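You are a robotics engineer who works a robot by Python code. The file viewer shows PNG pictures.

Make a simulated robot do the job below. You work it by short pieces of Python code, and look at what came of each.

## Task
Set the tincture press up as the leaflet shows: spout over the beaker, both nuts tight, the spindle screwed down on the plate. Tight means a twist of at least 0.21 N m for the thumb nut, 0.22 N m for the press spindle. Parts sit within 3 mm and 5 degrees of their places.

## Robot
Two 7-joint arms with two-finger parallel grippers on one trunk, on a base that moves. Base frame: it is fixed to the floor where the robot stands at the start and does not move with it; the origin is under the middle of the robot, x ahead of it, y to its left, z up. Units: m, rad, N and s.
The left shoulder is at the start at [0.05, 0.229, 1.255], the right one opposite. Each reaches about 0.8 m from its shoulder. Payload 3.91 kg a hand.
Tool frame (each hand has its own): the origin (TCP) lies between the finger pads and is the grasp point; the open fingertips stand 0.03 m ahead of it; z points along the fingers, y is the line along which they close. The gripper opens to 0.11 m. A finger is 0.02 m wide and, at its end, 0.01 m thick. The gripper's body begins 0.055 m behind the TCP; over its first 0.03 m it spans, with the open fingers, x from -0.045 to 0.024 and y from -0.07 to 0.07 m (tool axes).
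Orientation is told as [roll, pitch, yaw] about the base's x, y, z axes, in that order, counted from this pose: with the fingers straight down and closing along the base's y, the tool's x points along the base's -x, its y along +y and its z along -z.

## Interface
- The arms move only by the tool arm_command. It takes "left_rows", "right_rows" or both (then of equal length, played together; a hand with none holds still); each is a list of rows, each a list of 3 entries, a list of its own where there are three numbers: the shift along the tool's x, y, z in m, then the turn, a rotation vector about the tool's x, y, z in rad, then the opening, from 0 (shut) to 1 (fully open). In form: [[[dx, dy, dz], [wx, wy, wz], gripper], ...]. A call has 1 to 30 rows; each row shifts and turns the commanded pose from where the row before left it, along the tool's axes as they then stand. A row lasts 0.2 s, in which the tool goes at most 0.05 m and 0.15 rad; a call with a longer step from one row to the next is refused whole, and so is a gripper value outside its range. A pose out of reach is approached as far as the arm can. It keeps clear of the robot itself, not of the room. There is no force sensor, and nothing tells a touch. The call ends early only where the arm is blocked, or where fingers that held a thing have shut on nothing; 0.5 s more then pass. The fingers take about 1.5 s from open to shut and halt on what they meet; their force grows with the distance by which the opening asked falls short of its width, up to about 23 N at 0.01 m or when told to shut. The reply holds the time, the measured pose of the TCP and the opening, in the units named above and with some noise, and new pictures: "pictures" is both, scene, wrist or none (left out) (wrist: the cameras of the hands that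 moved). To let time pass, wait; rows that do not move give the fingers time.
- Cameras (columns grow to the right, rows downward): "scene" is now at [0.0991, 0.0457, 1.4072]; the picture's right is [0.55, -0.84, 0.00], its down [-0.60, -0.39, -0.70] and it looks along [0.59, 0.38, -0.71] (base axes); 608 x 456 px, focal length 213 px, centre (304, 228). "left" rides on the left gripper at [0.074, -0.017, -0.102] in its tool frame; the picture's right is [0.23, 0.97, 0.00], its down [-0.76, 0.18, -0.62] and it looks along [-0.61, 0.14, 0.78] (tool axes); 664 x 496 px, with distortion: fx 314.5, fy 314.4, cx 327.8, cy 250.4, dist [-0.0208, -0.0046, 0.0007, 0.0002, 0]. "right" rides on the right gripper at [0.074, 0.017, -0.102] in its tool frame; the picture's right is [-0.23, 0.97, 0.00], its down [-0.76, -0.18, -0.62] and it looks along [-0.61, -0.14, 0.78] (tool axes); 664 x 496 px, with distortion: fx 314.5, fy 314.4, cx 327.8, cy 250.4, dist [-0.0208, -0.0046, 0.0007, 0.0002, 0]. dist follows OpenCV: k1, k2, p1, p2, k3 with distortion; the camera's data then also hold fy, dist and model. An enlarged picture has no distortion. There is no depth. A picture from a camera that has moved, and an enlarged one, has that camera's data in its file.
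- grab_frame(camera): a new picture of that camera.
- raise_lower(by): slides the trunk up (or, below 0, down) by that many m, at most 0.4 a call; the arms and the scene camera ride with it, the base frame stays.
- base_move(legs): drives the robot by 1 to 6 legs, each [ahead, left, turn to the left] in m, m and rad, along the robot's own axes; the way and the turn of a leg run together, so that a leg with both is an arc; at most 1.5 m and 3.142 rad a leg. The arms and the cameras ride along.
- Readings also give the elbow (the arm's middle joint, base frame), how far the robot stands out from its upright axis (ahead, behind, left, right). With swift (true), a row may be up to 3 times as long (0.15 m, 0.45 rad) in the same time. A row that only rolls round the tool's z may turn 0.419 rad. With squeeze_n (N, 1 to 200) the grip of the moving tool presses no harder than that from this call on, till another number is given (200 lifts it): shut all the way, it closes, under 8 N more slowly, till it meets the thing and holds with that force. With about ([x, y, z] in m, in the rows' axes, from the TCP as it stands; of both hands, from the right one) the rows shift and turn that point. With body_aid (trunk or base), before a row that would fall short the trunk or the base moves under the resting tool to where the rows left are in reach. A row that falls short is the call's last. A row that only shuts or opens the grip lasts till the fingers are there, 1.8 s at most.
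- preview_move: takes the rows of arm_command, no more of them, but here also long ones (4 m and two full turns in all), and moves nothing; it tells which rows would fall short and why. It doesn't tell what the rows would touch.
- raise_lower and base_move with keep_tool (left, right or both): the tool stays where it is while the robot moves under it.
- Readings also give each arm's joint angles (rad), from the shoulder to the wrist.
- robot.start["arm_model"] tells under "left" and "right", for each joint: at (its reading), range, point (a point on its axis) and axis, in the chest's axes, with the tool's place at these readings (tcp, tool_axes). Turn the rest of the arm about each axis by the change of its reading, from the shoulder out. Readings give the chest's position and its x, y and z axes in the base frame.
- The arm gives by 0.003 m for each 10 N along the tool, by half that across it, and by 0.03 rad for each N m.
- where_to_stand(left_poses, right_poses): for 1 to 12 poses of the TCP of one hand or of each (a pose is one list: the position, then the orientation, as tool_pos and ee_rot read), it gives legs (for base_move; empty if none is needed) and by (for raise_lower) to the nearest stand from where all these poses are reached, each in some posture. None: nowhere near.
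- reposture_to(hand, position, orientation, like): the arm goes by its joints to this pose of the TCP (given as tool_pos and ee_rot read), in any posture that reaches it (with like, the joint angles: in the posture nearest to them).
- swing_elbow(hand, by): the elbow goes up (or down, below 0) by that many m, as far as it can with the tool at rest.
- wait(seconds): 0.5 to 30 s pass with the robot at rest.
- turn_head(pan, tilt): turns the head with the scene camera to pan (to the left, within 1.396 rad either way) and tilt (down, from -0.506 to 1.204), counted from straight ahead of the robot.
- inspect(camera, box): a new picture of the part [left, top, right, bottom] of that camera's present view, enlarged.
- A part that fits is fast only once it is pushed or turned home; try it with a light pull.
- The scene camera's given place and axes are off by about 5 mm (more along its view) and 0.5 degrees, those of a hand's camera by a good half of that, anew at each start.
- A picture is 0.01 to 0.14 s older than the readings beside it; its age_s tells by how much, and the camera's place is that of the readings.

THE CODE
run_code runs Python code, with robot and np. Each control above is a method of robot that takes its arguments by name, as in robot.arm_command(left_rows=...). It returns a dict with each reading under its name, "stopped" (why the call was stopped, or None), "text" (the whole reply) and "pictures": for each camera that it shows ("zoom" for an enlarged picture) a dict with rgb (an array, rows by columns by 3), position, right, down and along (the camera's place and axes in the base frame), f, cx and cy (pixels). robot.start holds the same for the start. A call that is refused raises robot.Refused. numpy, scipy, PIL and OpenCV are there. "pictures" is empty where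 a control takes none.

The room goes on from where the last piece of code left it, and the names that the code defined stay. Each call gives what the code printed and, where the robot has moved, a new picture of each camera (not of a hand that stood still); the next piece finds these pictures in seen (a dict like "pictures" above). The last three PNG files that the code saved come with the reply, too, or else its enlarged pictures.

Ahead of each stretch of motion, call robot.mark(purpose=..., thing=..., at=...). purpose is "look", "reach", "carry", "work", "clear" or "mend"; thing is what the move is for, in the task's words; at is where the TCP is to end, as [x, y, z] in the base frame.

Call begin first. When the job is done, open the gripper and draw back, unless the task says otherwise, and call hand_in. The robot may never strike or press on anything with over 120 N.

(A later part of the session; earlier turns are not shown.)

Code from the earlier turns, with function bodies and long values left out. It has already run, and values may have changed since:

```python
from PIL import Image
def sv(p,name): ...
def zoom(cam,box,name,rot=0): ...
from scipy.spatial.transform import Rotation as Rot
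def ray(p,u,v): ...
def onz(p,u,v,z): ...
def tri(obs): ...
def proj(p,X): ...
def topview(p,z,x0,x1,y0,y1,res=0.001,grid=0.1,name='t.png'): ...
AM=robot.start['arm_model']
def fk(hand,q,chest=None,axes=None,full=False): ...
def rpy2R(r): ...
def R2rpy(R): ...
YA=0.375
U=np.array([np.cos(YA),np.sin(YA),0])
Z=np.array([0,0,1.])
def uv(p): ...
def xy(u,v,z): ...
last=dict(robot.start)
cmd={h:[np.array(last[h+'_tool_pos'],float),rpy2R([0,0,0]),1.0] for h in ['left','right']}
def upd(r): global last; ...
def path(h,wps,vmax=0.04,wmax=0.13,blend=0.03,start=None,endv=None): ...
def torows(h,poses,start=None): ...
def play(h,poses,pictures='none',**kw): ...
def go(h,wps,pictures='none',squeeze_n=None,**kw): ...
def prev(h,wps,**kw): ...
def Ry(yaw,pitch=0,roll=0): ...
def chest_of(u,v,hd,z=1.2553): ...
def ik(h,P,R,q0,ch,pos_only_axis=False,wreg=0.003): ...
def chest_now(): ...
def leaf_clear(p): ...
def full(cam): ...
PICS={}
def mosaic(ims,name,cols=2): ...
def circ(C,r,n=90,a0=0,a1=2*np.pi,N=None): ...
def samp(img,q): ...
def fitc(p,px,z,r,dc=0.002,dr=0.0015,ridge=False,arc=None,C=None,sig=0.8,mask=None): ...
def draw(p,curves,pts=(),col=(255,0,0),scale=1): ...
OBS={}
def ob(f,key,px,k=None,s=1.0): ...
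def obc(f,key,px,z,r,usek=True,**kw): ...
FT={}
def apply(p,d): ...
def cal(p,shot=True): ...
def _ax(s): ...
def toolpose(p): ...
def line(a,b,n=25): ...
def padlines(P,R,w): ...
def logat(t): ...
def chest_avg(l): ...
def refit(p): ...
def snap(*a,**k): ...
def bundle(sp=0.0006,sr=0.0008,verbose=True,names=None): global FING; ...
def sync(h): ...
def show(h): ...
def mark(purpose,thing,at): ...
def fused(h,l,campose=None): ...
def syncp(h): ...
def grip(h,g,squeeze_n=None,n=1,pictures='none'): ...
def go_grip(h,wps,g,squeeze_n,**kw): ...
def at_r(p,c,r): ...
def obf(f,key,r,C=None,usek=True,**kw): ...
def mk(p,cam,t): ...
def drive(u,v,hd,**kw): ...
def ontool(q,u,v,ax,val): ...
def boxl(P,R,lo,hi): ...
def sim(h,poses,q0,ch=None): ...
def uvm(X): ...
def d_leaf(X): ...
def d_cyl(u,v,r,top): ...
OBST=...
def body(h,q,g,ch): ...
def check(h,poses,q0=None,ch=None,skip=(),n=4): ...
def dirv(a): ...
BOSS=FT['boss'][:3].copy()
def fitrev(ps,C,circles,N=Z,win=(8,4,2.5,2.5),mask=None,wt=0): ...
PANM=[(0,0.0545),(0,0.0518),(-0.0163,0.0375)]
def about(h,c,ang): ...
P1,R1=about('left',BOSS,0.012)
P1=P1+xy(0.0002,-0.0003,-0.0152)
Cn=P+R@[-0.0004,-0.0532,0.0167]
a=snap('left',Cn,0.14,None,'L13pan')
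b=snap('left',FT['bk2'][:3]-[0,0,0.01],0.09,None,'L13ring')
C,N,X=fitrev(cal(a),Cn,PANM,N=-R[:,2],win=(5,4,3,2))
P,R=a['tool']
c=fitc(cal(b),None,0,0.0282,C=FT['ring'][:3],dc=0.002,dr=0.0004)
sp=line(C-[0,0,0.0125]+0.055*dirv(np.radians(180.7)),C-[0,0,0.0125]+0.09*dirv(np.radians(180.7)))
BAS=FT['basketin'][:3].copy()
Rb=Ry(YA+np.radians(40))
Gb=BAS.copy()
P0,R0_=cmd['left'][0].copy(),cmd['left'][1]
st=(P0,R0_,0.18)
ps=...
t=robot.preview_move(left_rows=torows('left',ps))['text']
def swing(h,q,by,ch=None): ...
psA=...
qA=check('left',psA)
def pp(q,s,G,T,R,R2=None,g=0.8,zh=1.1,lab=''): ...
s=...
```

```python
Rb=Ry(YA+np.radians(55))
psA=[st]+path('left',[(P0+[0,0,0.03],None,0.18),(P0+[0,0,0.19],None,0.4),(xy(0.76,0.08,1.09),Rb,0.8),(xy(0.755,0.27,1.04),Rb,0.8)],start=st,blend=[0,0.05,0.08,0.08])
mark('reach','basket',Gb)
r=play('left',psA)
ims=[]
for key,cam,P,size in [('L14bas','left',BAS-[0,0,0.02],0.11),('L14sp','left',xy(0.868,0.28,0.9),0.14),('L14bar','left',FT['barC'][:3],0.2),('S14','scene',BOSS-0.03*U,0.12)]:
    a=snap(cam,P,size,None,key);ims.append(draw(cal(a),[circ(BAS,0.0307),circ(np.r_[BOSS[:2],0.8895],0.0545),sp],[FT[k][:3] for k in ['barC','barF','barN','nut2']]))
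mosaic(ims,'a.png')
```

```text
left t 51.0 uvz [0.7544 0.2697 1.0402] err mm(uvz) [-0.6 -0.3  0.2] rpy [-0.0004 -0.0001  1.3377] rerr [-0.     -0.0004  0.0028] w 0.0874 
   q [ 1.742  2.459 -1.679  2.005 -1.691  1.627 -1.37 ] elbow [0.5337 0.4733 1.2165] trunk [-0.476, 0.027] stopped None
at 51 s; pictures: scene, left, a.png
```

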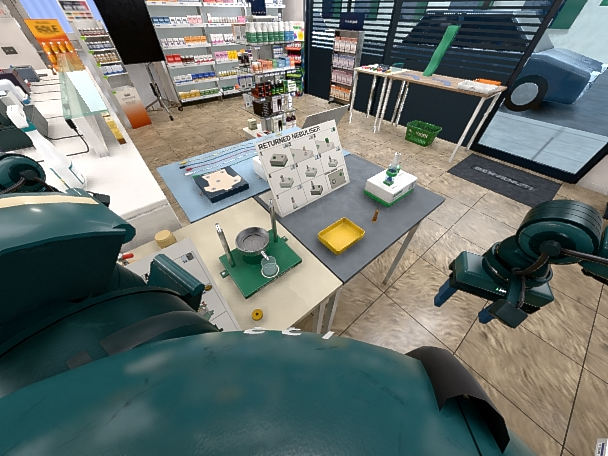

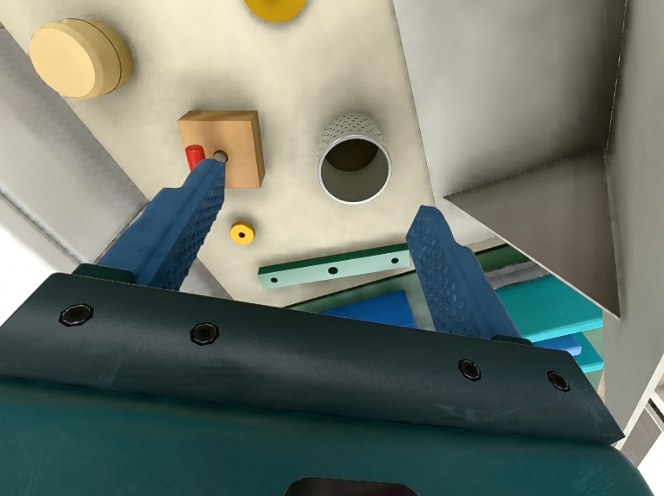

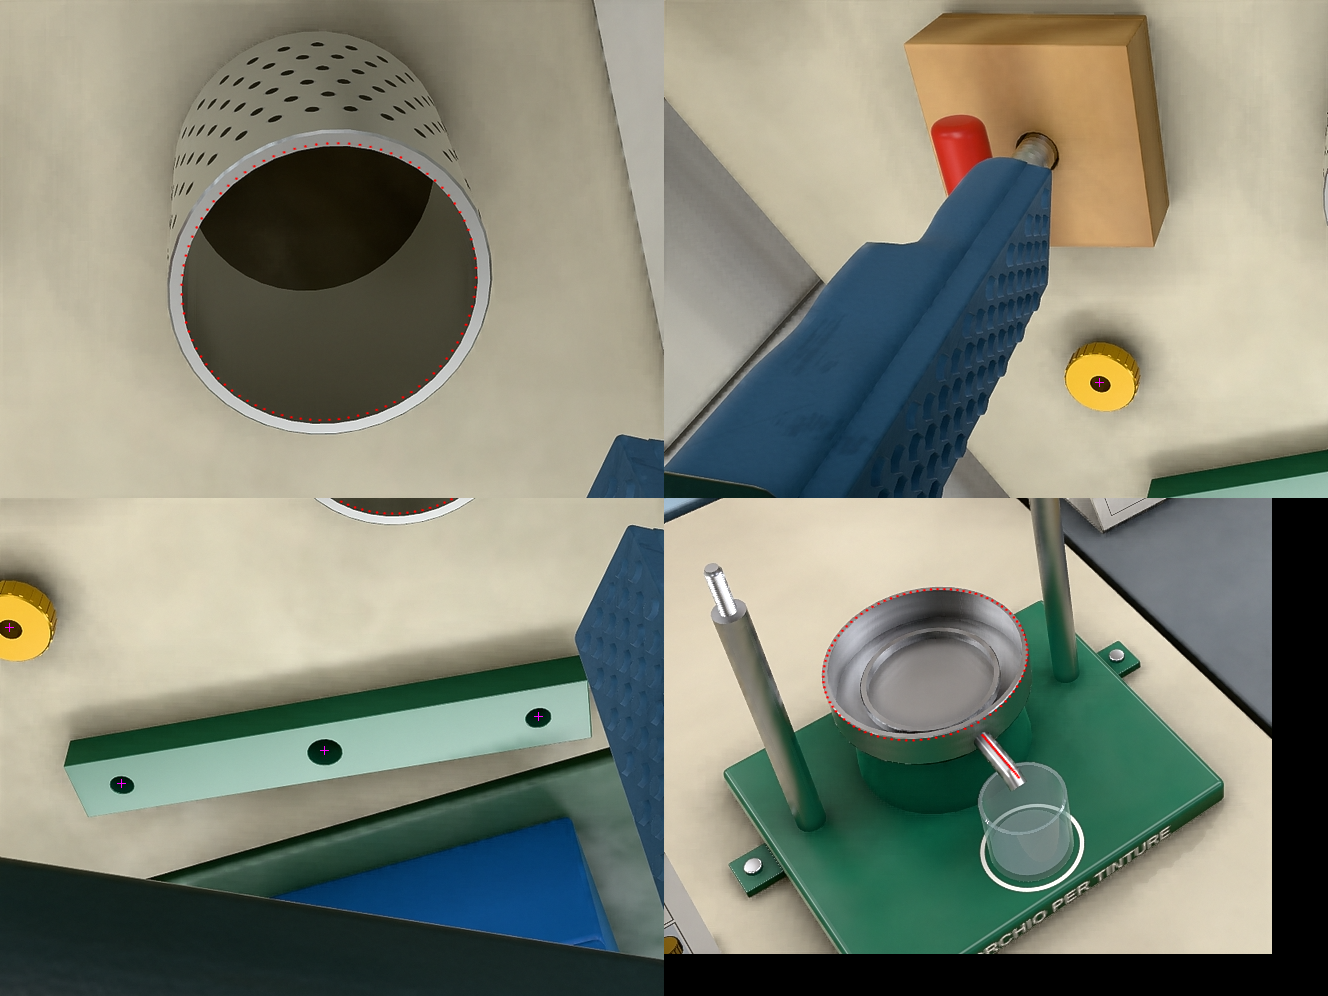

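```python
obf('basketin','L14bas',0.0307);obf('nut2','L14sp',0.0043,usek=False,dc=0.001)
for k,rr in [('barC',0.0069),('barF',0.0049),('barN',0.0049)]: obf(k,'L14bar',rr,usek=False)
obf('ring','L12ring',0.0281,usek=False);obf('ring','L13ring',0.0281,usek=False);obf('bk2','L12ring',0.023,dr=0.0002);obf('bk2','L13ring',0.023,dr=0.0002)
bundle(names=['basketin','nut2','barC','barF','barN','boss','studL','studR','bagtop','knob','plate'])
print('block hole',[(uv(x[0]),x[1]) for x in [tri([(cal(PICS['L14sp']),373,153),(cal(PICS['L1b']),137,139),(cal(PICS['L2b']),174,146)])]])
for pr in [((241,45),(75,85)),((464,45),(243,55)),((490,246),(265,207))]:
    x=tri([(cal(PICS['L14sp']),*pr[0]),(cal(PICS['L2b']),*pr[1])]);print('corner',uv(x[0]),x[1])
for z in (0.90,0.91,0.92,0.93,0.94): print(z,uv(onz(cal(PICS['L2b']),181,228,z)))
x=tri([(cal(PICS['L14sp']),294,122),(cal(PICS['L2b']),168,142)]);print('handle end',uv(x[0]),x[1])
q=cal(PICS['L14bas']);BAS=FT['basketin'][:3].copy()
for rr in (0.033,0.034): c=fitc(q,None,0,rr,C=BAS,dc=0.0003,dr=0.0003);print(uv(c['C']),c['r'],c['rms'])
c=fitc(q,None,0,0.034,C=np.r_[BAS[:2],0.802],dc=0.0003,dr=0.001,arc=[(180,330)]);print(uv(c['C']),c['r'],c['rms'])
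Gb=np.r_[BAS[:2],0.874]
pd=path('left',[(Gb+[0,0,0.085],Rb,0.8),(Gb,Rb,0.78)],blend=0.04,vmax=0.03)
for by in (0.12,0.16,0.19):
    q=swing('left',last['left_joint angles'],by);print(by,q);check('left',pd,q,skip=('basket',),n=5)
```

```text
basketin L14bas [328.8 293.8] uv [0.7475 0.3252 0.8694] r 0.0309 rms 0.13 n 120
nut2 L14sp [435.9 383.7] uv [0.9111 0.378  0.8147] r 0.0043 rms 0.12 n 120
barC L14bar [324.4 253.9] uv [0.8254 0.4763 0.8153] r 0.0069 rms 0.19 n 120
barF L14bar [121.6 286.7] uv [0.9092 0.4628 0.8153] r 0.0049 rms 0.15 n 120
barN L14bar [537.8 219.4] uv [0.7415 0.49   0.8152] r 0.0049 rms 0.21 n 120
ring L12ring [300.  210.8] uv [ 0.6029 -0.0687  0.818 ] r 0.0280 rms 0.14 n 95
ring L13ring [297.3 208.8] uv [ 0.6032 -0.0687  0.818 ] r 0.0280 rms 0.14 n 96
bk2 L12ring [330.6 265. ] uv [ 0.6044 -0.069   0.8616] r 0.0229 rms 0.24 n 84
bk2 L13ring [330.5 268.9] uv [ 0.6047 -0.069   0.8616] r 0.0230 rms 0.22 n 88
cost 63.43277603689185 dof 185 finger [0.0097 0.0009 0.0298]
scene [ 2.8  0.4 -9.  -3.9  6.1 -8.1] +- [1.4 1.2 1.3 1.6 2.  1.4]
left [ 1.3 -0.7  4.8  2.1  4.4 -2.1] +- [0.2 0.5 0.9 1.  1.  0.8]
right [-2.9 -2.3 -0.4  1.3  1.4 -4.4] +- [0.2 0.5 0.9 1.3 1.4 1. ]
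bagtop    [0.9299 0.1582 0.8619] r 0.0240 [0.5 0.6 1.1]
barC      [0.8251 0.4757 0.8158] r -0.0000 [0.5 1.2 1.5]
barF      [0.909  0.4622 0.8157] r -0.0000 [0.6 1.2 1.5]
barN      [0.7413 0.4895 0.8156] r -0.0000 [0.6 1.2 1.5]
basketin  [0.7473 0.3246 0.8698] r 0.0308 [0.4 0.7 1.2]
boss      [ 0.695  -0.068   0.8662] r 0.0170 [0.3 0.3 1. ]
knob      [0.7598 0.1692 0.8303] r 0.0000 [0.3 0.6 1.2]
nut2      [0.911  0.3776 0.815 ] r -0.0000 [0.6 1.1 1.6]
plate     [0.7598 0.1691 0.806 ] r 0.0300 [0.4 0.6 1.2]
studL     [0.6941 0.0172 1.0127] r 0.0000 [0.3 0.4 1. ]
studR     [ 0.6962 -0.1528  1.0126] r -0.0000 [0.4 0.3 1.1]
block hole [(array([0.8673, 0.2745, 0.8379]), array([0.0006, 0.0002, 0.0006]))]
corner [0.8876 0.2307 0.8353] [0.0002 0.0002]
corner [0.8245 0.2575 0.8308] [0.0005 0.0005]
corner [0.8492 0.3207 0.8355] [0.0001 0.0001]
0.9 [0.8688 0.2765 0.9   ]
0.91 [0.8664 0.2713 0.91  ]
0.92 [0.864  0.2661 0.92  ]
0.93 [0.8615 0.2609 0.93  ]
0.94 [0.8591 0.2556 0.94  ]
handle end [0.8565 0.2466 0.8927] [0.0001 0.0001]
[0.7473 0.3246 0.8698] 0.033372145349918926 0.1296184548816062
[0.7473 0.3242 0.8698] 0.03363881479577455 0.5069208786608407
[0.7472 0.3241 0.802 ] 0.033784345520186734 0.12081782465723717
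0.12 [ 1.1881  2.4276 -1.607   2.005  -1.4205  1.1911 -1.3766]
  rows 9 clear: [(('body', 'spindle'), np.float64(0.019), 8), (('fing', 'block'), np.float64(0.023), 8), (('fing', 'spindle'), np.float64(0.034), 3), (('fore', 'leaflet'), np.float64(0.037), 8), (('body', 'leaflet'), np.float64(0.046), 4)]
  qend [ 1.41  2.29 -2.22  1.77 -1.62  0.79 -1.45] elbow [0.5753 0.4511 1.2757] err 0.0000 q7 range [-1.49 -1.39]
0.16 [ 0.987   2.4244 -1.5769  2.0049 -1.3097  1.0381 -1.4122]
  rows 9 clear: [(('body', 'spindle'), np.float64(0.019), 8), (('fing', 'block'), np.float64(0.023), 8), (('fing', 'spindle'), np.float64(0.034), 3), (('body', 'leaflet'), np.float64(0.046), 4), (('fore', 'leaflet'), np.float64(0.047), 8)]
  qend [ 1.19  2.18 -2.19  1.77 -1.48  0.62 -1.46] elbow [0.6029 0.4251 1.3078] err 0.0000 q7 range [-1.5  -1.43]
0.19 [ 0.8196  2.4252 -1.5517  2.0049 -1.2035  0.9145 -1.4607]
  rows 9 clear: [(('body', 'spindle'), np.float64(0.019), 8), (('fing', 'block'), np.float64(0.023), 8), (('fing', 'spindle'), np.float64(0.034), 3), (('body', 'leaflet'), np.float64(0.046), 4), (('fore', 'leaflet'), np.float64(0.052), 8)]
  qend [ 0.99  2.11 -2.14  1.77 -1.34  0.49 -1.5 ] elbow [0.6232 0.4    1.3273] err 0.0000 q7 range [-1.54 -1.48]
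at 51 s; pictures: none, as the robot has not moved
```

```python
OBST['spindle']=d_cyl(0.8673,0.2745,0.034,0.907);OBST['block']=d_cyl(0.868,0.2755,0.05,0.838)
mark('reach','basket',Gb)
r=upd(robot.swing_elbow(hand='left',by=0.14));show('left');print(r['text'][-200:])
syncp('left')
pd=path('left',[(Gb+[0,0,0.085],Rb,0.8),(Gb,Rb,0.78)],blend=0.04,vmax=0.03);check('left',pd,skip=('basket',))
if last['left_elbow'][2]>1.32:
    r=play('left',pd)
    a=snap('left',BAS-[0,0,0.015],0.11,None,'L15');c=fitc(cal(a),None,0,0.0308,C=BAS,dc=0.002,dr=0.0005);print(uv(c['C']),c['r'],c['rms'],uv(a['tool'][0]))
    Image.fromarray(draw(cal(a),[circ(BAS,0.0308)])).save('a.png')
```

```text
left t 52.5 uvz [0.7553 0.2685 1.0401] err mm(uvz) [ 0.3 -1.5  0.1] rpy [-0.001   0.0002  1.3362] rerr [-0.0004 -0.0009  0.0013] w 0.0874 
   q [ 1.107  2.423 -1.592  2.004 -1.377  1.129 -1.388] elbow [0.5522 0.4494 1.3519] trunk [-0.476, 0.027] stopped None
888]
stands out: [0.452, 0.295, 0.642, 0.462]
chest position: [0.0931, 0.2211, 1.2565]
chest axes: [[0.6344, -0.773, -0.0001], [0.773, 0.6344, 0.0], [0.0, -0.0001, 1.0]]
head pan, tilt: [0.579, 0.796]
  rows 9 clear: [(('fing', 'block'), np.float64(0.026), 8), (('body', 'spindle'), np.float64(0.032), 8), (('fing', 'spindle'), np.float64(0.039), 5), (('fore', 'leaflet'), np.float64(0.042), 8)]
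  qend [ 1.32  2.24 -2.21  1.77 -1.56  0.72 -1.45] elbow [0.5868 0.4413 1.2899] err 0.0000 q7 range [-1.49 -1.4 ]
left t 54.8 uvz [0.7473 0.3268 0.873 ] err mm(uvz) [ 0.   2.2 -1. ] rpy [-0.0007 -0.0006  1.3389] rerr [ 0.0004 -0.0008  0.004 ] w 0.0874 
   q [ 1.309  2.238 -2.22   1.766 -1.553  0.703 -1.456] elbow [0.5875 0.4395 1.2937] trunk [-0.476, 0.027] stopped None
[0.7477 0.3247 0.8698] 0.03072366439371357 0.16026198684792445 [0.7476 0.3267 0.8734]
at 55 s; pictures: scene, left, a.png
```

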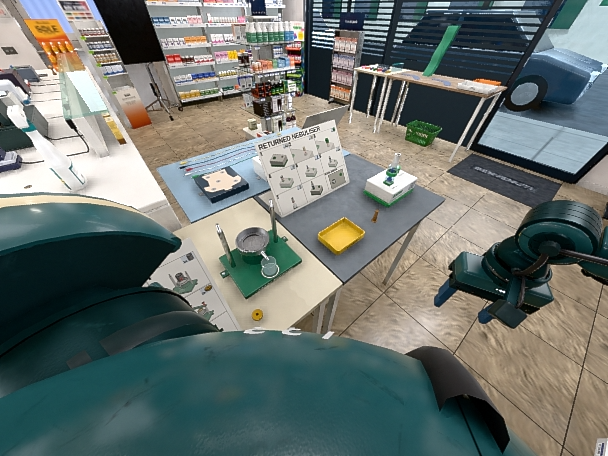

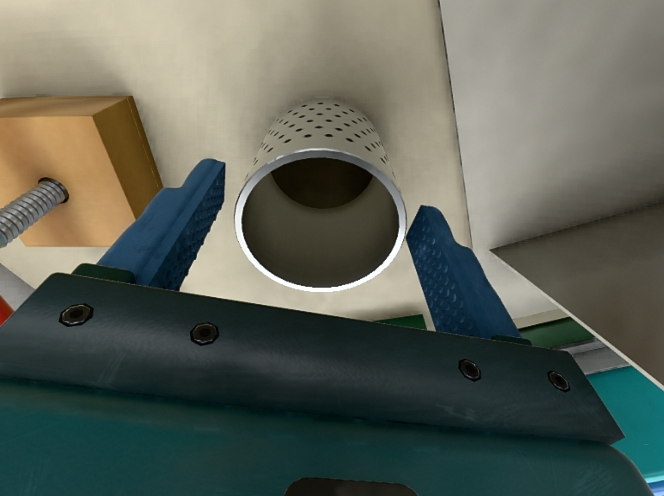

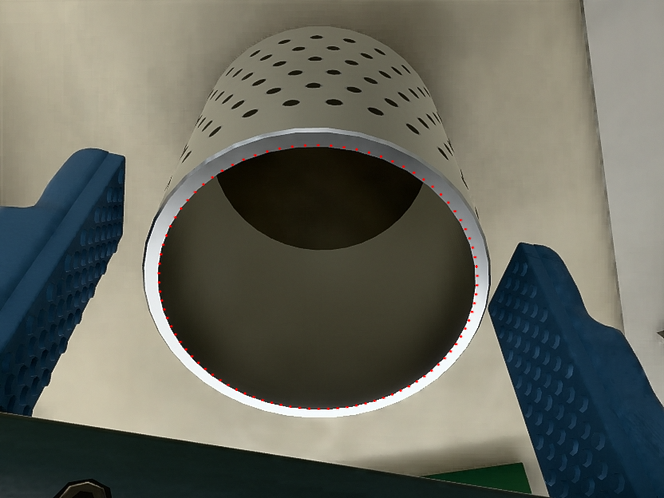

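```python
th_=snap('left',xy(0.8673,0.2745,0.855),0.05,None,'L15sp')
mark('reach','basket',Gb)
r=grip('left',0,n=2)
BASM=[(0,0.0307),(0,0.0333),(-0.068,0.0338,[(170,300)])]
a=snap('left',BAS-[0,0,0.015],0.11,None,'L16');C,N,X=fitrev(cal(a),BAS+0.001*cmd['left'][1][:,1],BASM,win=(6,4,3,2),wt=100);P,R=a['tool'];cB=R.T@(C-P);print(cB,R.T@N)
Tb=np.r_[BOSS[:2],0.8695+0.068]-Rb@cB
G0=cmd['left'][0]
ps=path('left',[(G0+[0,0,0.16],None,0),(xy(0.775,0.06,1.1),None,0),(xy(0.77,-0.05,1.09),None,0),(Tb+[0,0,0.11],None,0),(Tb+[0,0,0.016],None,0)],blend=[0.08,0.08,0.05,0.05]);check('left',ps,skip=('basket',))
print('basket-post',min(min(OBST[k](uvm(np.array([p[0]-[0,0,0.072]])))[0] for k in ('postL','postR'))-0.034 for p in ps))
print(robot.preview_move(left_rows=torows('left',ps))['text'])
mosaic([th_,draw(cal(a),[X])],'a.png')
```

```text
left t 55.7 uvz [0.7471 0.3262 0.8729] err mm(uvz) [-0.2  1.6 -1.1] rpy [-0.0021  0.0003  1.3392] rerr [-0.0008 -0.0019  0.0043] w 0.0671 
   q [ 1.309  2.238 -2.22   1.768 -1.553  0.702 -1.454] elbow [0.5867 0.4374 1.2934] trunk [-0.476, 0.027] stopped None
   fit [0.7466 0.3247 0.8699] axis [0.0003 0.0036 1.    ] med 0.19 n 417
[ 0.0016 -0.0003  0.0035] [-0.0021  0.0001 -1.    ]
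  rows 20 clear: [(('body', 'postL'), np.float64(0.015), 19), (('cam', 'postR'), np.float64(0.036), 19), (('body', 'postR'), np.float64(0.039), 19), (('body', 'spindle'), np.float64(0.044), 0)]
  qend [ 0.72  1.36 -0.95  1.81 -1.78  1.39 -0.51] elbow [0.7056 0.2284 1.204 ] err 0.0000 q7 range [-1.52 -0.51]
basket-post 0.037884118729744024
every row is in reach
at 56 s; pictures: scene, left, a.png
```

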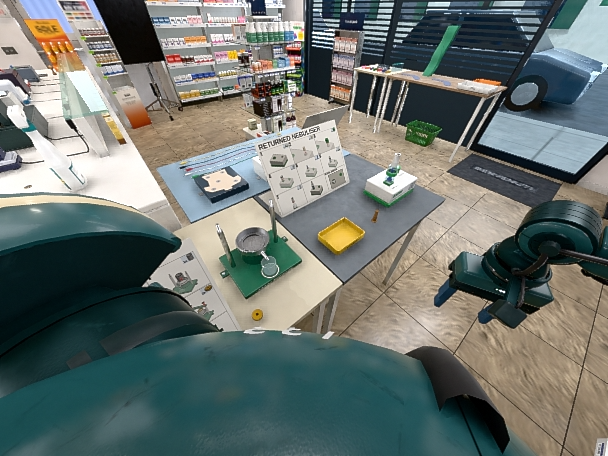

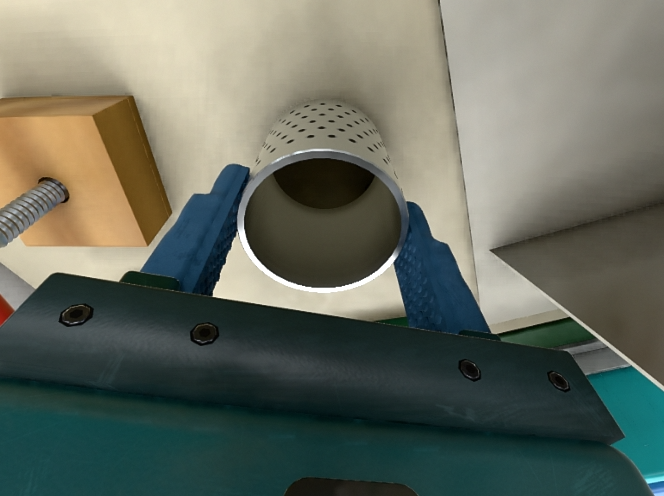

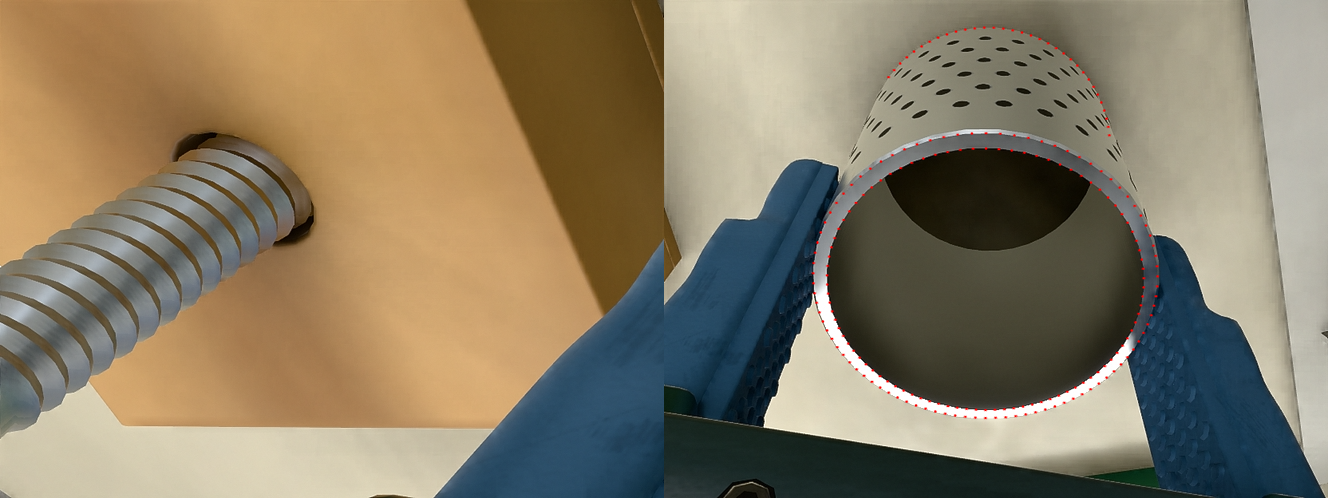

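```python
mark('carry','basket',Tb)
syncp('left')
ps=path('left',[(G0+[0,0,0.16],None,0),(xy(0.775,0.06,1.1),None,0),(xy(0.76,-0.05,1.09),None,0),(Tb+[0,0,0.11],None,0),(Tb+[0,0,0.018],None,0)],blend=[0.08,0.08,0.05,0.05],vmax=0.035)
r=play('left',ps)
P,R=fused('left',last)
a=snap('left',P-[0,0,0.035],0.13,None,'L17');q=cal(a);P,R=a['tool']
C,N,X=fitrev(q,P+R@cB,BASM,N=-R[:,2],win=(6,4,3,2),wt=100);print(R.T@(C-P),R.T@N,'bottom',uv(C-0.068*N))
arc=[(150,320)]
Cp,Np,Xp=fitrev(q,np.r_[BOSS[:2],0.89],[(0,0.0545,arc),(0,0.0518,arc),(-0.0163,0.0375,[(170,300)])],win=(6,4,3,2),wt=3000)
s=snap('scene',np.r_[BOSS[:2],0.9],0.12,None,'S17')
mosaic([draw(q,[X,Xp]),s],'a.png')
```

```text
left t 60.5 uvz [ 0.6957 -0.0675  0.9621] err mm(uvz) [-0.2 -0.9  3.1] rpy [-0.0025  0.0011  1.3385] rerr [-0.0017 -0.0022  0.0035] w 0.0671 
   q [ 0.702  1.363 -0.918  1.815 -1.777  1.41  -0.508] elbow [0.7047 0.2278 1.2043] trunk [-0.476, 0.027] stopped None
   fit [ 0.6953 -0.0689  0.9586] axis [0.0014 0.0045 1.    ] med 0.18 n 416
[ 0.0016 -0.0002  0.0035] [-0.0028 -0.0009 -1.    ] bottom [ 0.6952 -0.0692  0.8906]
   fit [ 0.6951 -0.0688  0.8928] axis [-0. -0.  1.] med 0.26 n 201
at 61 s; pictures: scene, left, a.png
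```

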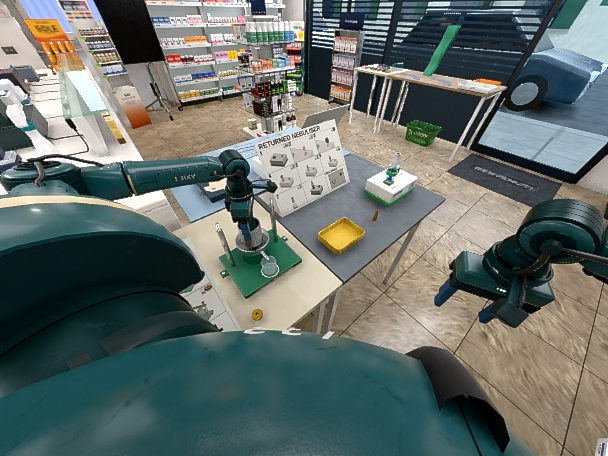

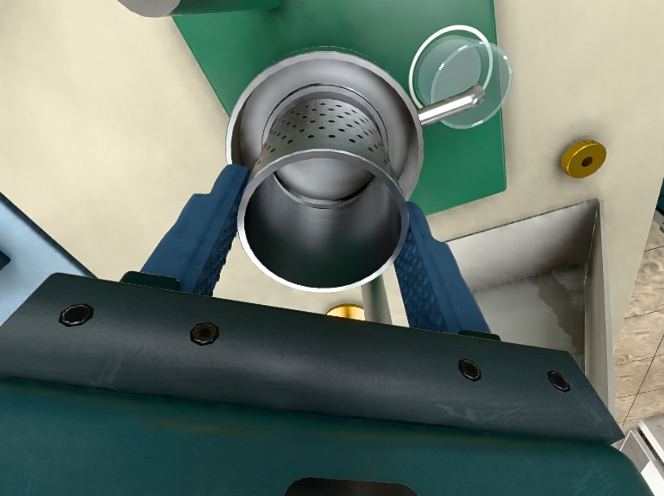

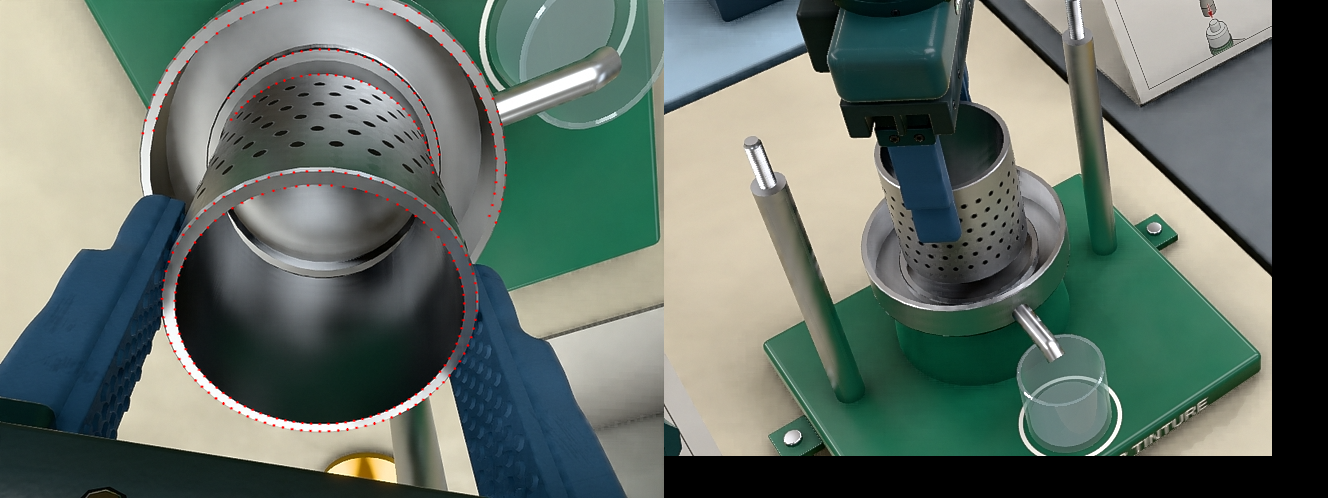

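```python
for k in ['L8pan','L9pan','L10pan','L12pan','L13pan','L14bas','L15','L16','L17']:
    p=PICS[k];l=logat(p['t']);f=fk('left',l['left_joint angles'],*chest_avg(l));print(k,np.round(uv(p['raw'][0]-f[0])*1000,1),np.round(uv(l['left_tool_pos']-f[0])*1000,1),l['chest position'],np.round(Rot.from_matrix(p['raw'][1]@f[1].T).as_rotvec()*1000,1))
b=snap('left',FT['bk2'][:3]-[0,0,0.02],0.09,None,'L17ring');n=snap('left',FT['nut1'][:3],0.04,None,'L17nut')
obf('ring','L17ring',0.0281,usek=False,dc=0.002);obf('bk2','L17ring',0.023,dc=0.002,dr=0.0004);obf('nut1','L17nut',0.0043,usek=False,dc=0.002)
for rr,dz in [(0.0375,0.0163),(0.0352,0.0163),(0.0352,0.0205),(0.0518,0.0205)]:
    c=fitc(q,None,0,rr,C=Cp-[0,0,dz],dc=0.0007,dr=0.0005,arc=[(170,300),(10,100)] if rr<0.04 else [(150,320)]);print(uv(c['C']),c['r'],c['rms'])
z=snap('left',np.r_[BOSS[:2],0.875],0.075,None,'L17z')
Image.fromarray(draw(cal(z),[circ(Cp-[0,0,0.0163],0.0375),circ(Cp-[0,0,0.0205],0.035)])).save('a.png')
```

```text
L8pan [ 0.6  0.7 -0.6] [-0.6  0.1 -0.9] [0.0942, 0.2217, 1.2553] [-1.   1.9 -1. ]
L9pan [-0.3 -1.5  0.5] [-0.6 -1.4 -0.3] [0.0931, 0.2213, 1.2565] [-2.4  0.9 -1.2]
L10pan [0.8 0.5 0.3] [ 1.2  0.5 -0. ] [0.0931, 0.2212, 1.2565] [-1.6  0.7  1.5]
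L12pan [ 1.2 -0.4 -0.4] [-1.   0.5  0.2] [0.0933, 0.2212, 1.2565] [-1.4 -0.6 -1.5]
L13pan [ 1.4 -0.4 -0.2] [0.5 0.1 0.8] [0.0929, 0.2212, 1.2566] [-1.8 -0.5 -1.8]
L14bas [ 0.7  0.  -1.1] [-0.4 -0.9  1. ] [0.0931, 0.2213, 1.257] [-2.7  0.5 -1.9]
L15 [ 0.8 -1.   2.5] [-1.2 -1.1  1. ] [0.0939, 0.2215, 1.2568] [-3.1  1.8  0.2]
L16 [ 1.3 -0.2  2.6] [-0.6 -0.4  1.1] [0.094, 0.2215, 1.2568] [-1.6  0.6 -0.4]
L17 [ 2.   0.5 -0.2] [ 0.8  0.5 -1.3] [0.093, 0.2211, 1.2572] [-0.6  0.2 -1.5]
ring L17ring [288.2 231.8] uv [ 0.603  -0.0693  0.8184] r 0.0281 rms 0.13 n 85
bk2 L17ring [357.8 278.4] uv [ 0.6044 -0.0695  0.8619] r 0.0230 rms 0.23 n 106
nut1 L17nut [323.7 266.4] uv [0.5049 0.0369 0.8151] r 0.0044 rms 0.12 n 120
[ 0.6946 -0.0689  0.8765] 0.03754286166945987 0.2923120904438743
[ 0.6951 -0.0689  0.8765] 0.0346844815258174 0.17367541530766767
[ 0.6953 -0.068   0.8723] 0.034770158931616314 0.37816865690664325
[ 0.6948 -0.0695  0.8723] 0.05137049601130209 0.2271210368247439
at 61 s; pictures: a.png
```

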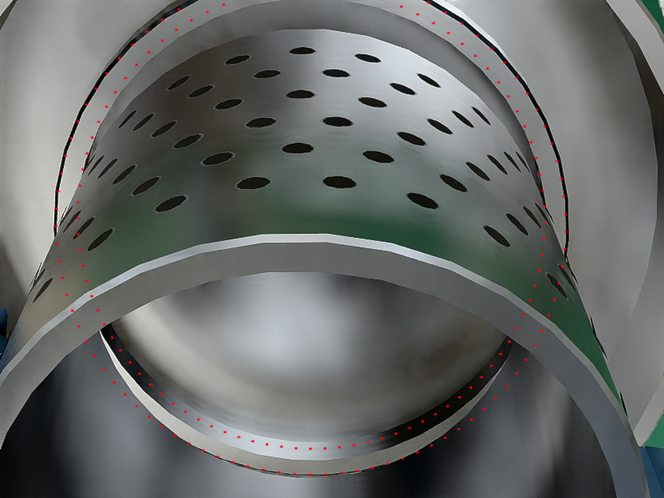

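```python
T=cmd['left'][0]+xy(0.0002,0.001,-0.0208)
mark('carry','basket',T)
r=go('left',[(T+[0,0,0.009],None,0),(T,None,0)],vmax=0.008,blend=0.003)
P,R=fused('left',last)
a=snap('left',P-[0,0,0.04],0.13,None,'L18');q=cal(a);P,R=a['tool']
C,N,X=fitrev(q,P+R@cB,BASM,N=-R[:,2],win=(4,3,2),wt=100);print(R.T@(C-P),R.T@N,'bottom',uv(C-0.068*N))
s=snap('scene',np.r_[BOSS[:2],0.9],0.12,None,'S18')
mosaic([a,s],'a.png')
```

```text
left t 61.8 uvz [ 0.6973 -0.0668  0.9492] err mm(uvz) [ 1.2 -1.2 11. ] rpy [-0.0016  0.0019  1.3396] rerr [-0.0023 -0.0011  0.0046] w 0.0673 
   q [ 0.679  1.351 -0.929  1.794 -1.791  1.379 -0.515] elbow [0.7048 0.2282 1.2006] trunk [-0.476, 0.027] stopped None
   fit [ 0.6959 -0.0688  0.947 ] axis [-0.0061 -0.0078  1.    ] med 0.38 n 411
[ 0.0023 -0.0003  0.0023] [ 0.0124 -0.0008 -0.9999] bottom [ 0.6963 -0.0683  0.879 ]
at 62 s; pictures: scene, left, a.png
```

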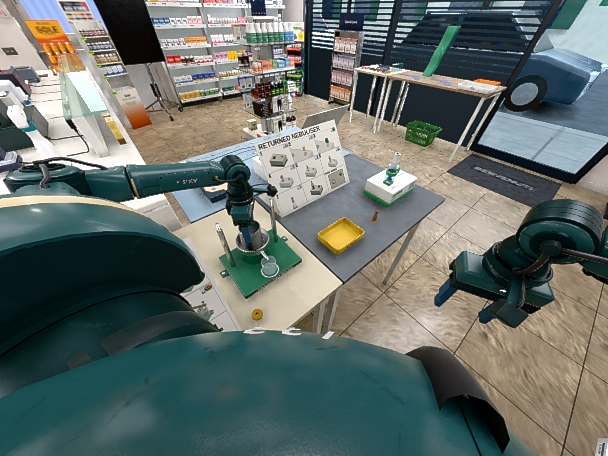

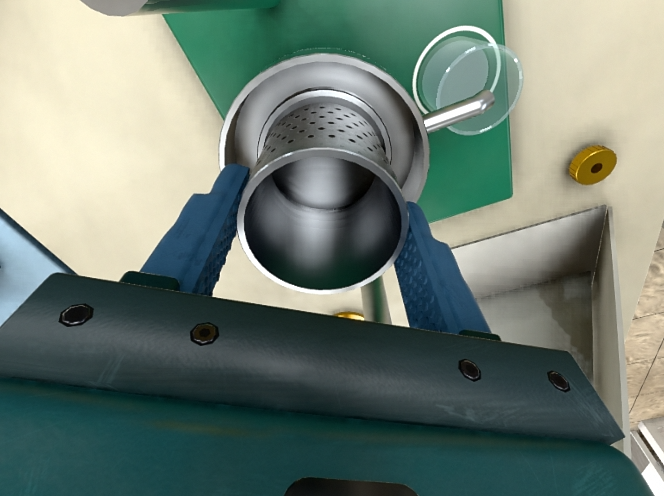

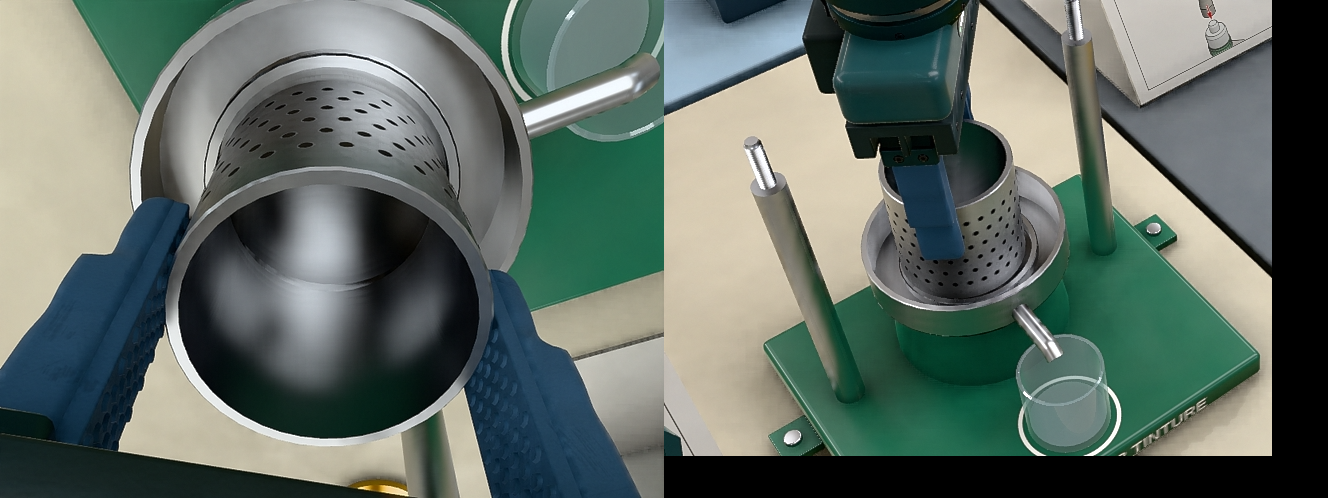

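```python
cd=-cmd['left'][1][:,0]
z1=snap('left',np.r_[BOSS[:2],0.875]-0.022*cd,0.055,None,'L18a');z2=snap('left',np.r_[BOSS[:2],0.875]+0.025*cd,0.05,None,'L18b');s=snap('scene',np.r_[BOSS[:2],0.88],0.05,None,'S18')
q=cal(PICS['L18'])
for zz in (0.873,0.875,0.877):
    for rr in (0.0378,0.035):
        c=fitc(q,None,0,rr,C=np.r_[BOSS[:2],zz],dc=0.0015,dr=0.0005,arc=[(155,310)]);print(uv(c['C']),c['r'],c['rms'])
for k in ['L17','L18','S14']: obf('pan2',k,0.0545,C=np.r_[BOSS[:2],0.891],dc=0.001,dr=0.0005,arc=[(140,325)] if k[0]=='L' else None)
print(uv(tri([(cal(PICS[k]),*OBS[('pan2',k)][0]) for k in ['L17','L18','S14']])[0]))
mosaic([draw(cal(z1),[circ(C-0.068*N,0.0338)]),draw(cal(z2),[circ(C-0.068*N,0.0307)]),draw(cal(s),[],scale=2)[228:684,304:912],draw(cal(PICS['L17']),[circ(np.r_[BOSS[:2],0.8755],0.035),circ(np.r_[BOSS[:2],0.8695],0.035)],scale=2)[60:560,310:974]],'a.png')
```

```text
[ 0.6965 -0.0674  0.873 ] 0.038122546979314095 0.23884459740445393
[ 0.6938 -0.0689  0.873 ] 0.03564924109304439 0.6834839310426946
[ 0.6962 -0.0682  0.875 ] 0.03767227896709837 0.20493466643686623
[ 0.6936 -0.0695  0.875 ] 0.035394572301250385 0.6546304020247751
[ 0.6959 -0.069   0.877 ] 0.037244387325833635 0.2298001658537031
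[ 0.6959 -0.0689  0.877 ] 0.03459622220786751 0.13152907002699318
pan2 L17 [323.1 197. ] uv [ 0.6953 -0.0682  0.891 ] r 0.0550 rms 0.46 n 49
pan2 L18 [331.7 216.9] uv [ 0.6962 -0.068   0.891 ] r 0.0549 rms 0.45 n 47
pan2 S14 [261.3 160.3] uv [ 0.6954 -0.068   0.891 ] r 0.0549 rms 0.35 n 119
[ 0.6958 -0.068   0.8907]
at 62 s; pictures: a.png
```

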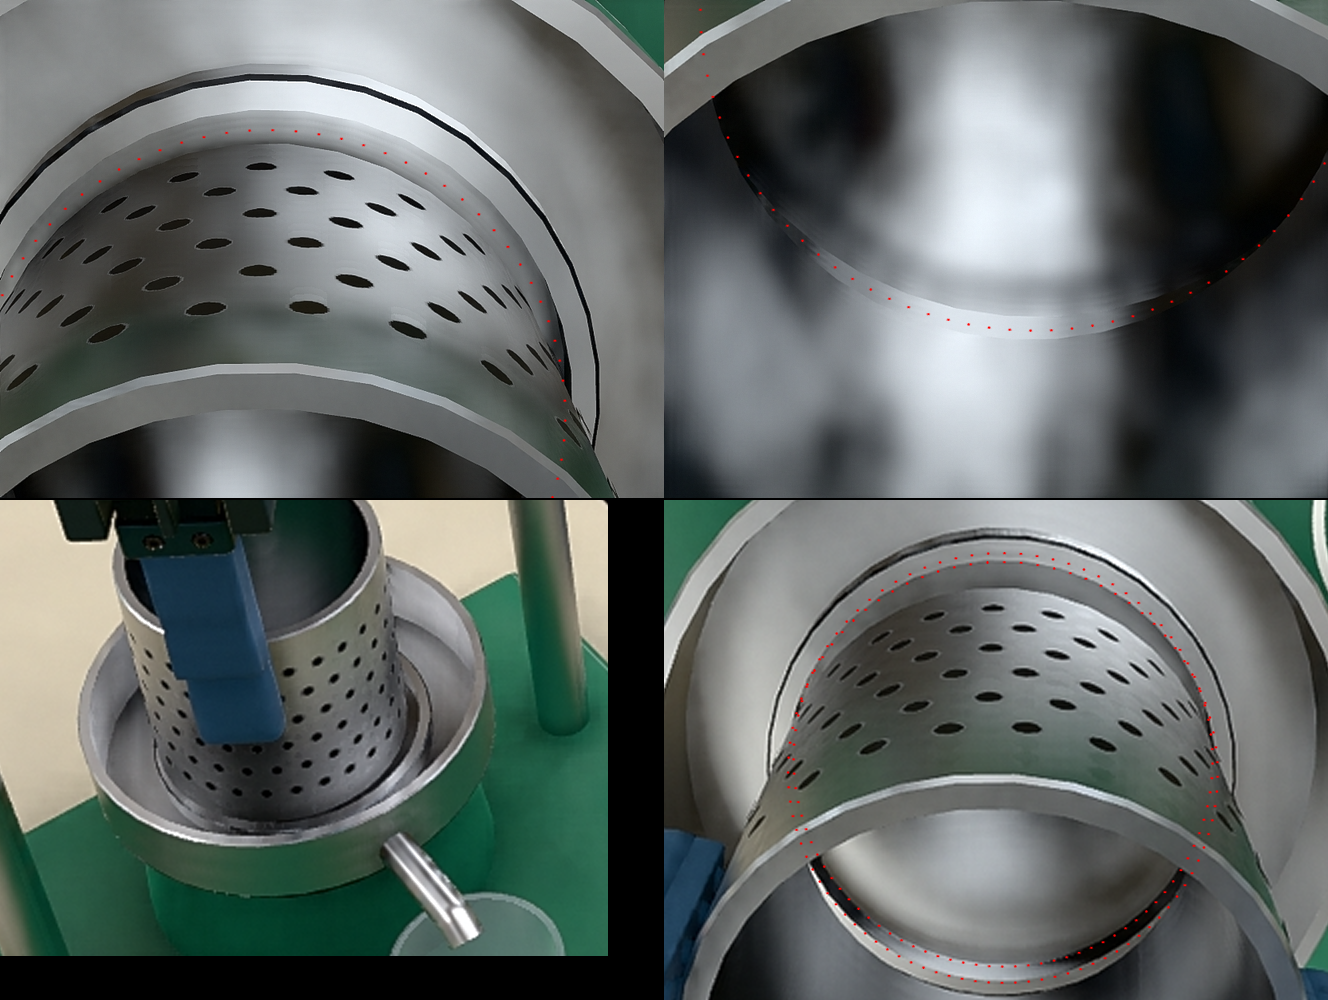

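```python
T1=cmd['left'][0]+[0,0,0.0095]
mark('mend','basket',T1)
r=go('left',[(T1,None,0),(T1+[0,0,0.001]-0.0015*cd,None,0)],vmax=0.008,blend=0.001)
P,R=fused('left',last)
a=snap('left',P-[0,0,0.045],0.11,None,'L19');q=cal(a);P,R=a['tool']
BASM2=[(0,0.0307),(0,0.0333),(-0.068,0.0338,[(170,300)]),(-0.068,0.0307,[(5,105)])]
C,N,X=fitrev(q,P+R@[0.002,-0.0003,0.003],BASM2,N=-R[:,2]+0.02*R[:,0],win=(5,4,3,2),wt=10);print(R.T@(C-P),R.T@N,'bottom',uv(C-0.068*N))
c=fitc(q,None,0,0.0347,C=xy(0.6955,-0.0687,0.8765),dc=0.001,dr=0.0003,arc=[(160,305)]);print(uv(c['C']),c['r'],c['rms'])
z1=snap('left',np.r_[BOSS[:2],0.875]-0.022*cd,0.055,None,'L19a')
mosaic([draw(q,[X]),draw(cal(z1),[X,circ(c['C'],c['r'])])],'a.png')
```

```text
left t 63.0 uvz [ 0.6953 -0.0662  0.9514] err mm(uvz) [0.1 0.7 2.7] rpy [-0.002  -0.0012  1.3389] rerr [ 0.0007 -0.0022  0.0039] w 0.0668 
   q [ 0.682  1.356 -0.925  1.806 -1.791  1.388 -0.508] elbow [0.7038 0.2285 1.1983] trunk [-0.476, 0.027] stopped None
   fit [ 0.6947 -0.0679  0.9483] axis [-0.021  -0.0302  0.9993] med 0.22 n 462
[ 0.0018 -0.0002  0.003 ] [ 0.0362 -0.0017 -0.9993] bottom [ 0.6961 -0.0659  0.8803]
[ 0.6949 -0.0673  0.8765] 0.03461882523340643 0.14012171851375796
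at 63 s; pictures: scene, a.png
```

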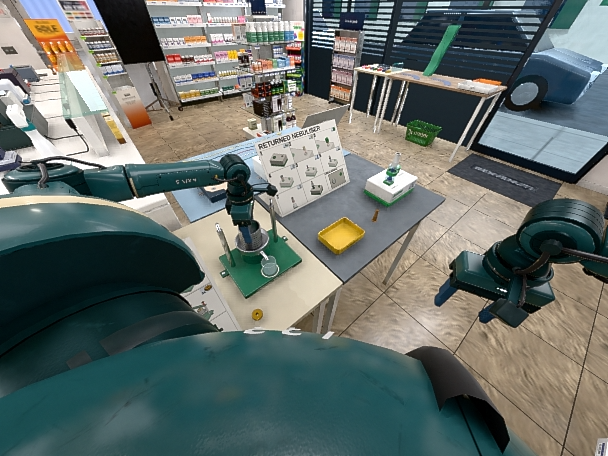

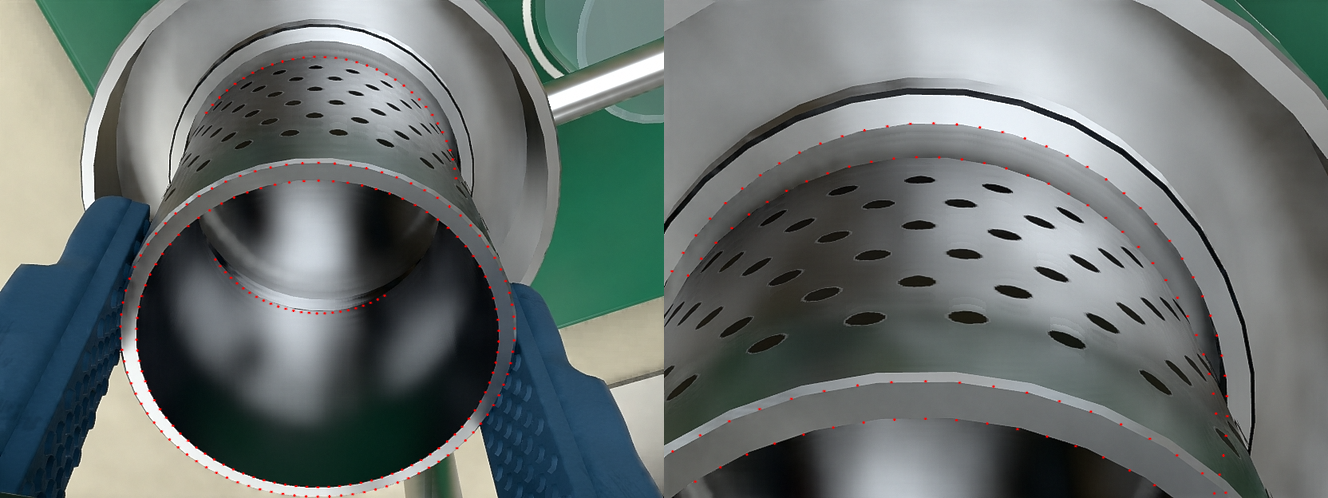

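```python
off=cmd['left'][0]-P
P1,R1=about('left',C+off,np.cross(N,Z));P1=P1+xy(-0.0001,0.0003,0)
mark('carry','basket',P1-[0,0,0.01])
r=go('left',[(P1,R1,0),(P1-[0,0,0.0075],R1,0)],vmax=0.004,wmax=0.03,blend=0)
def meas_bas(key):
    P,R=fused('left',last)
    a=snap('left',P-[0,0,0.045],0.11,None,key);q=cal(a);P,R=a['tool']
    C,N,X=fitrev(q,P+R@[0.002,-0.0003,0.003],BASM2,N=-R[:,2]+0.035*R[:,0],win=(5,4,3,2),wt=10);print(R.T@(C-P),R.T@N,'bottom',uv(C-0.068*N))
    c=fitc(q,None,0,0.0347,C=xy(0.6953,-0.068,0.8765),dc=0.001,dr=0.0003,arc=[(160,305)]);print(uv(c['C']),c['r'],c['rms'])
    z1=snap('left',np.r_[BOSS[:2],0.875]-0.022*cd,0.055,None,key+'a');s=snap('scene',np.r_[BOSS[:2],0.89],0.05)
    mosaic([draw(q,[X]),z1,draw(cal(s),[],scale=2)[228:684,304:912]],'a.png')
meas_bas('L20')
```

```text
left t 64.2 uvz [ 0.6953 -0.0661  0.9444] err mm(uvz) [0.1 0.4 3.4] rpy [0.0014 0.0331 1.3383] rerr [0.0039 0.0006 0.0033] w 0.0668 
   q [ 0.66   1.367 -0.929  1.799 -1.773  1.332 -0.525] elbow [0.7042 0.2306 1.1997] trunk [-0.476, 0.027] stopped None
   fit [ 0.6946 -0.0678  0.9415] axis [ 0.0005 -0.0049  1.    ] med 0.21 n 441
[ 0.0018 -0.0002  0.0031] [ 0.0368 -0.0017 -0.9993] bottom [ 0.6946 -0.0674  0.8735]
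[ 0.6955 -0.0668  0.8765] 0.034890095261984534 0.24474338725502423
at 64 s; pictures: scene, left, a.png
```

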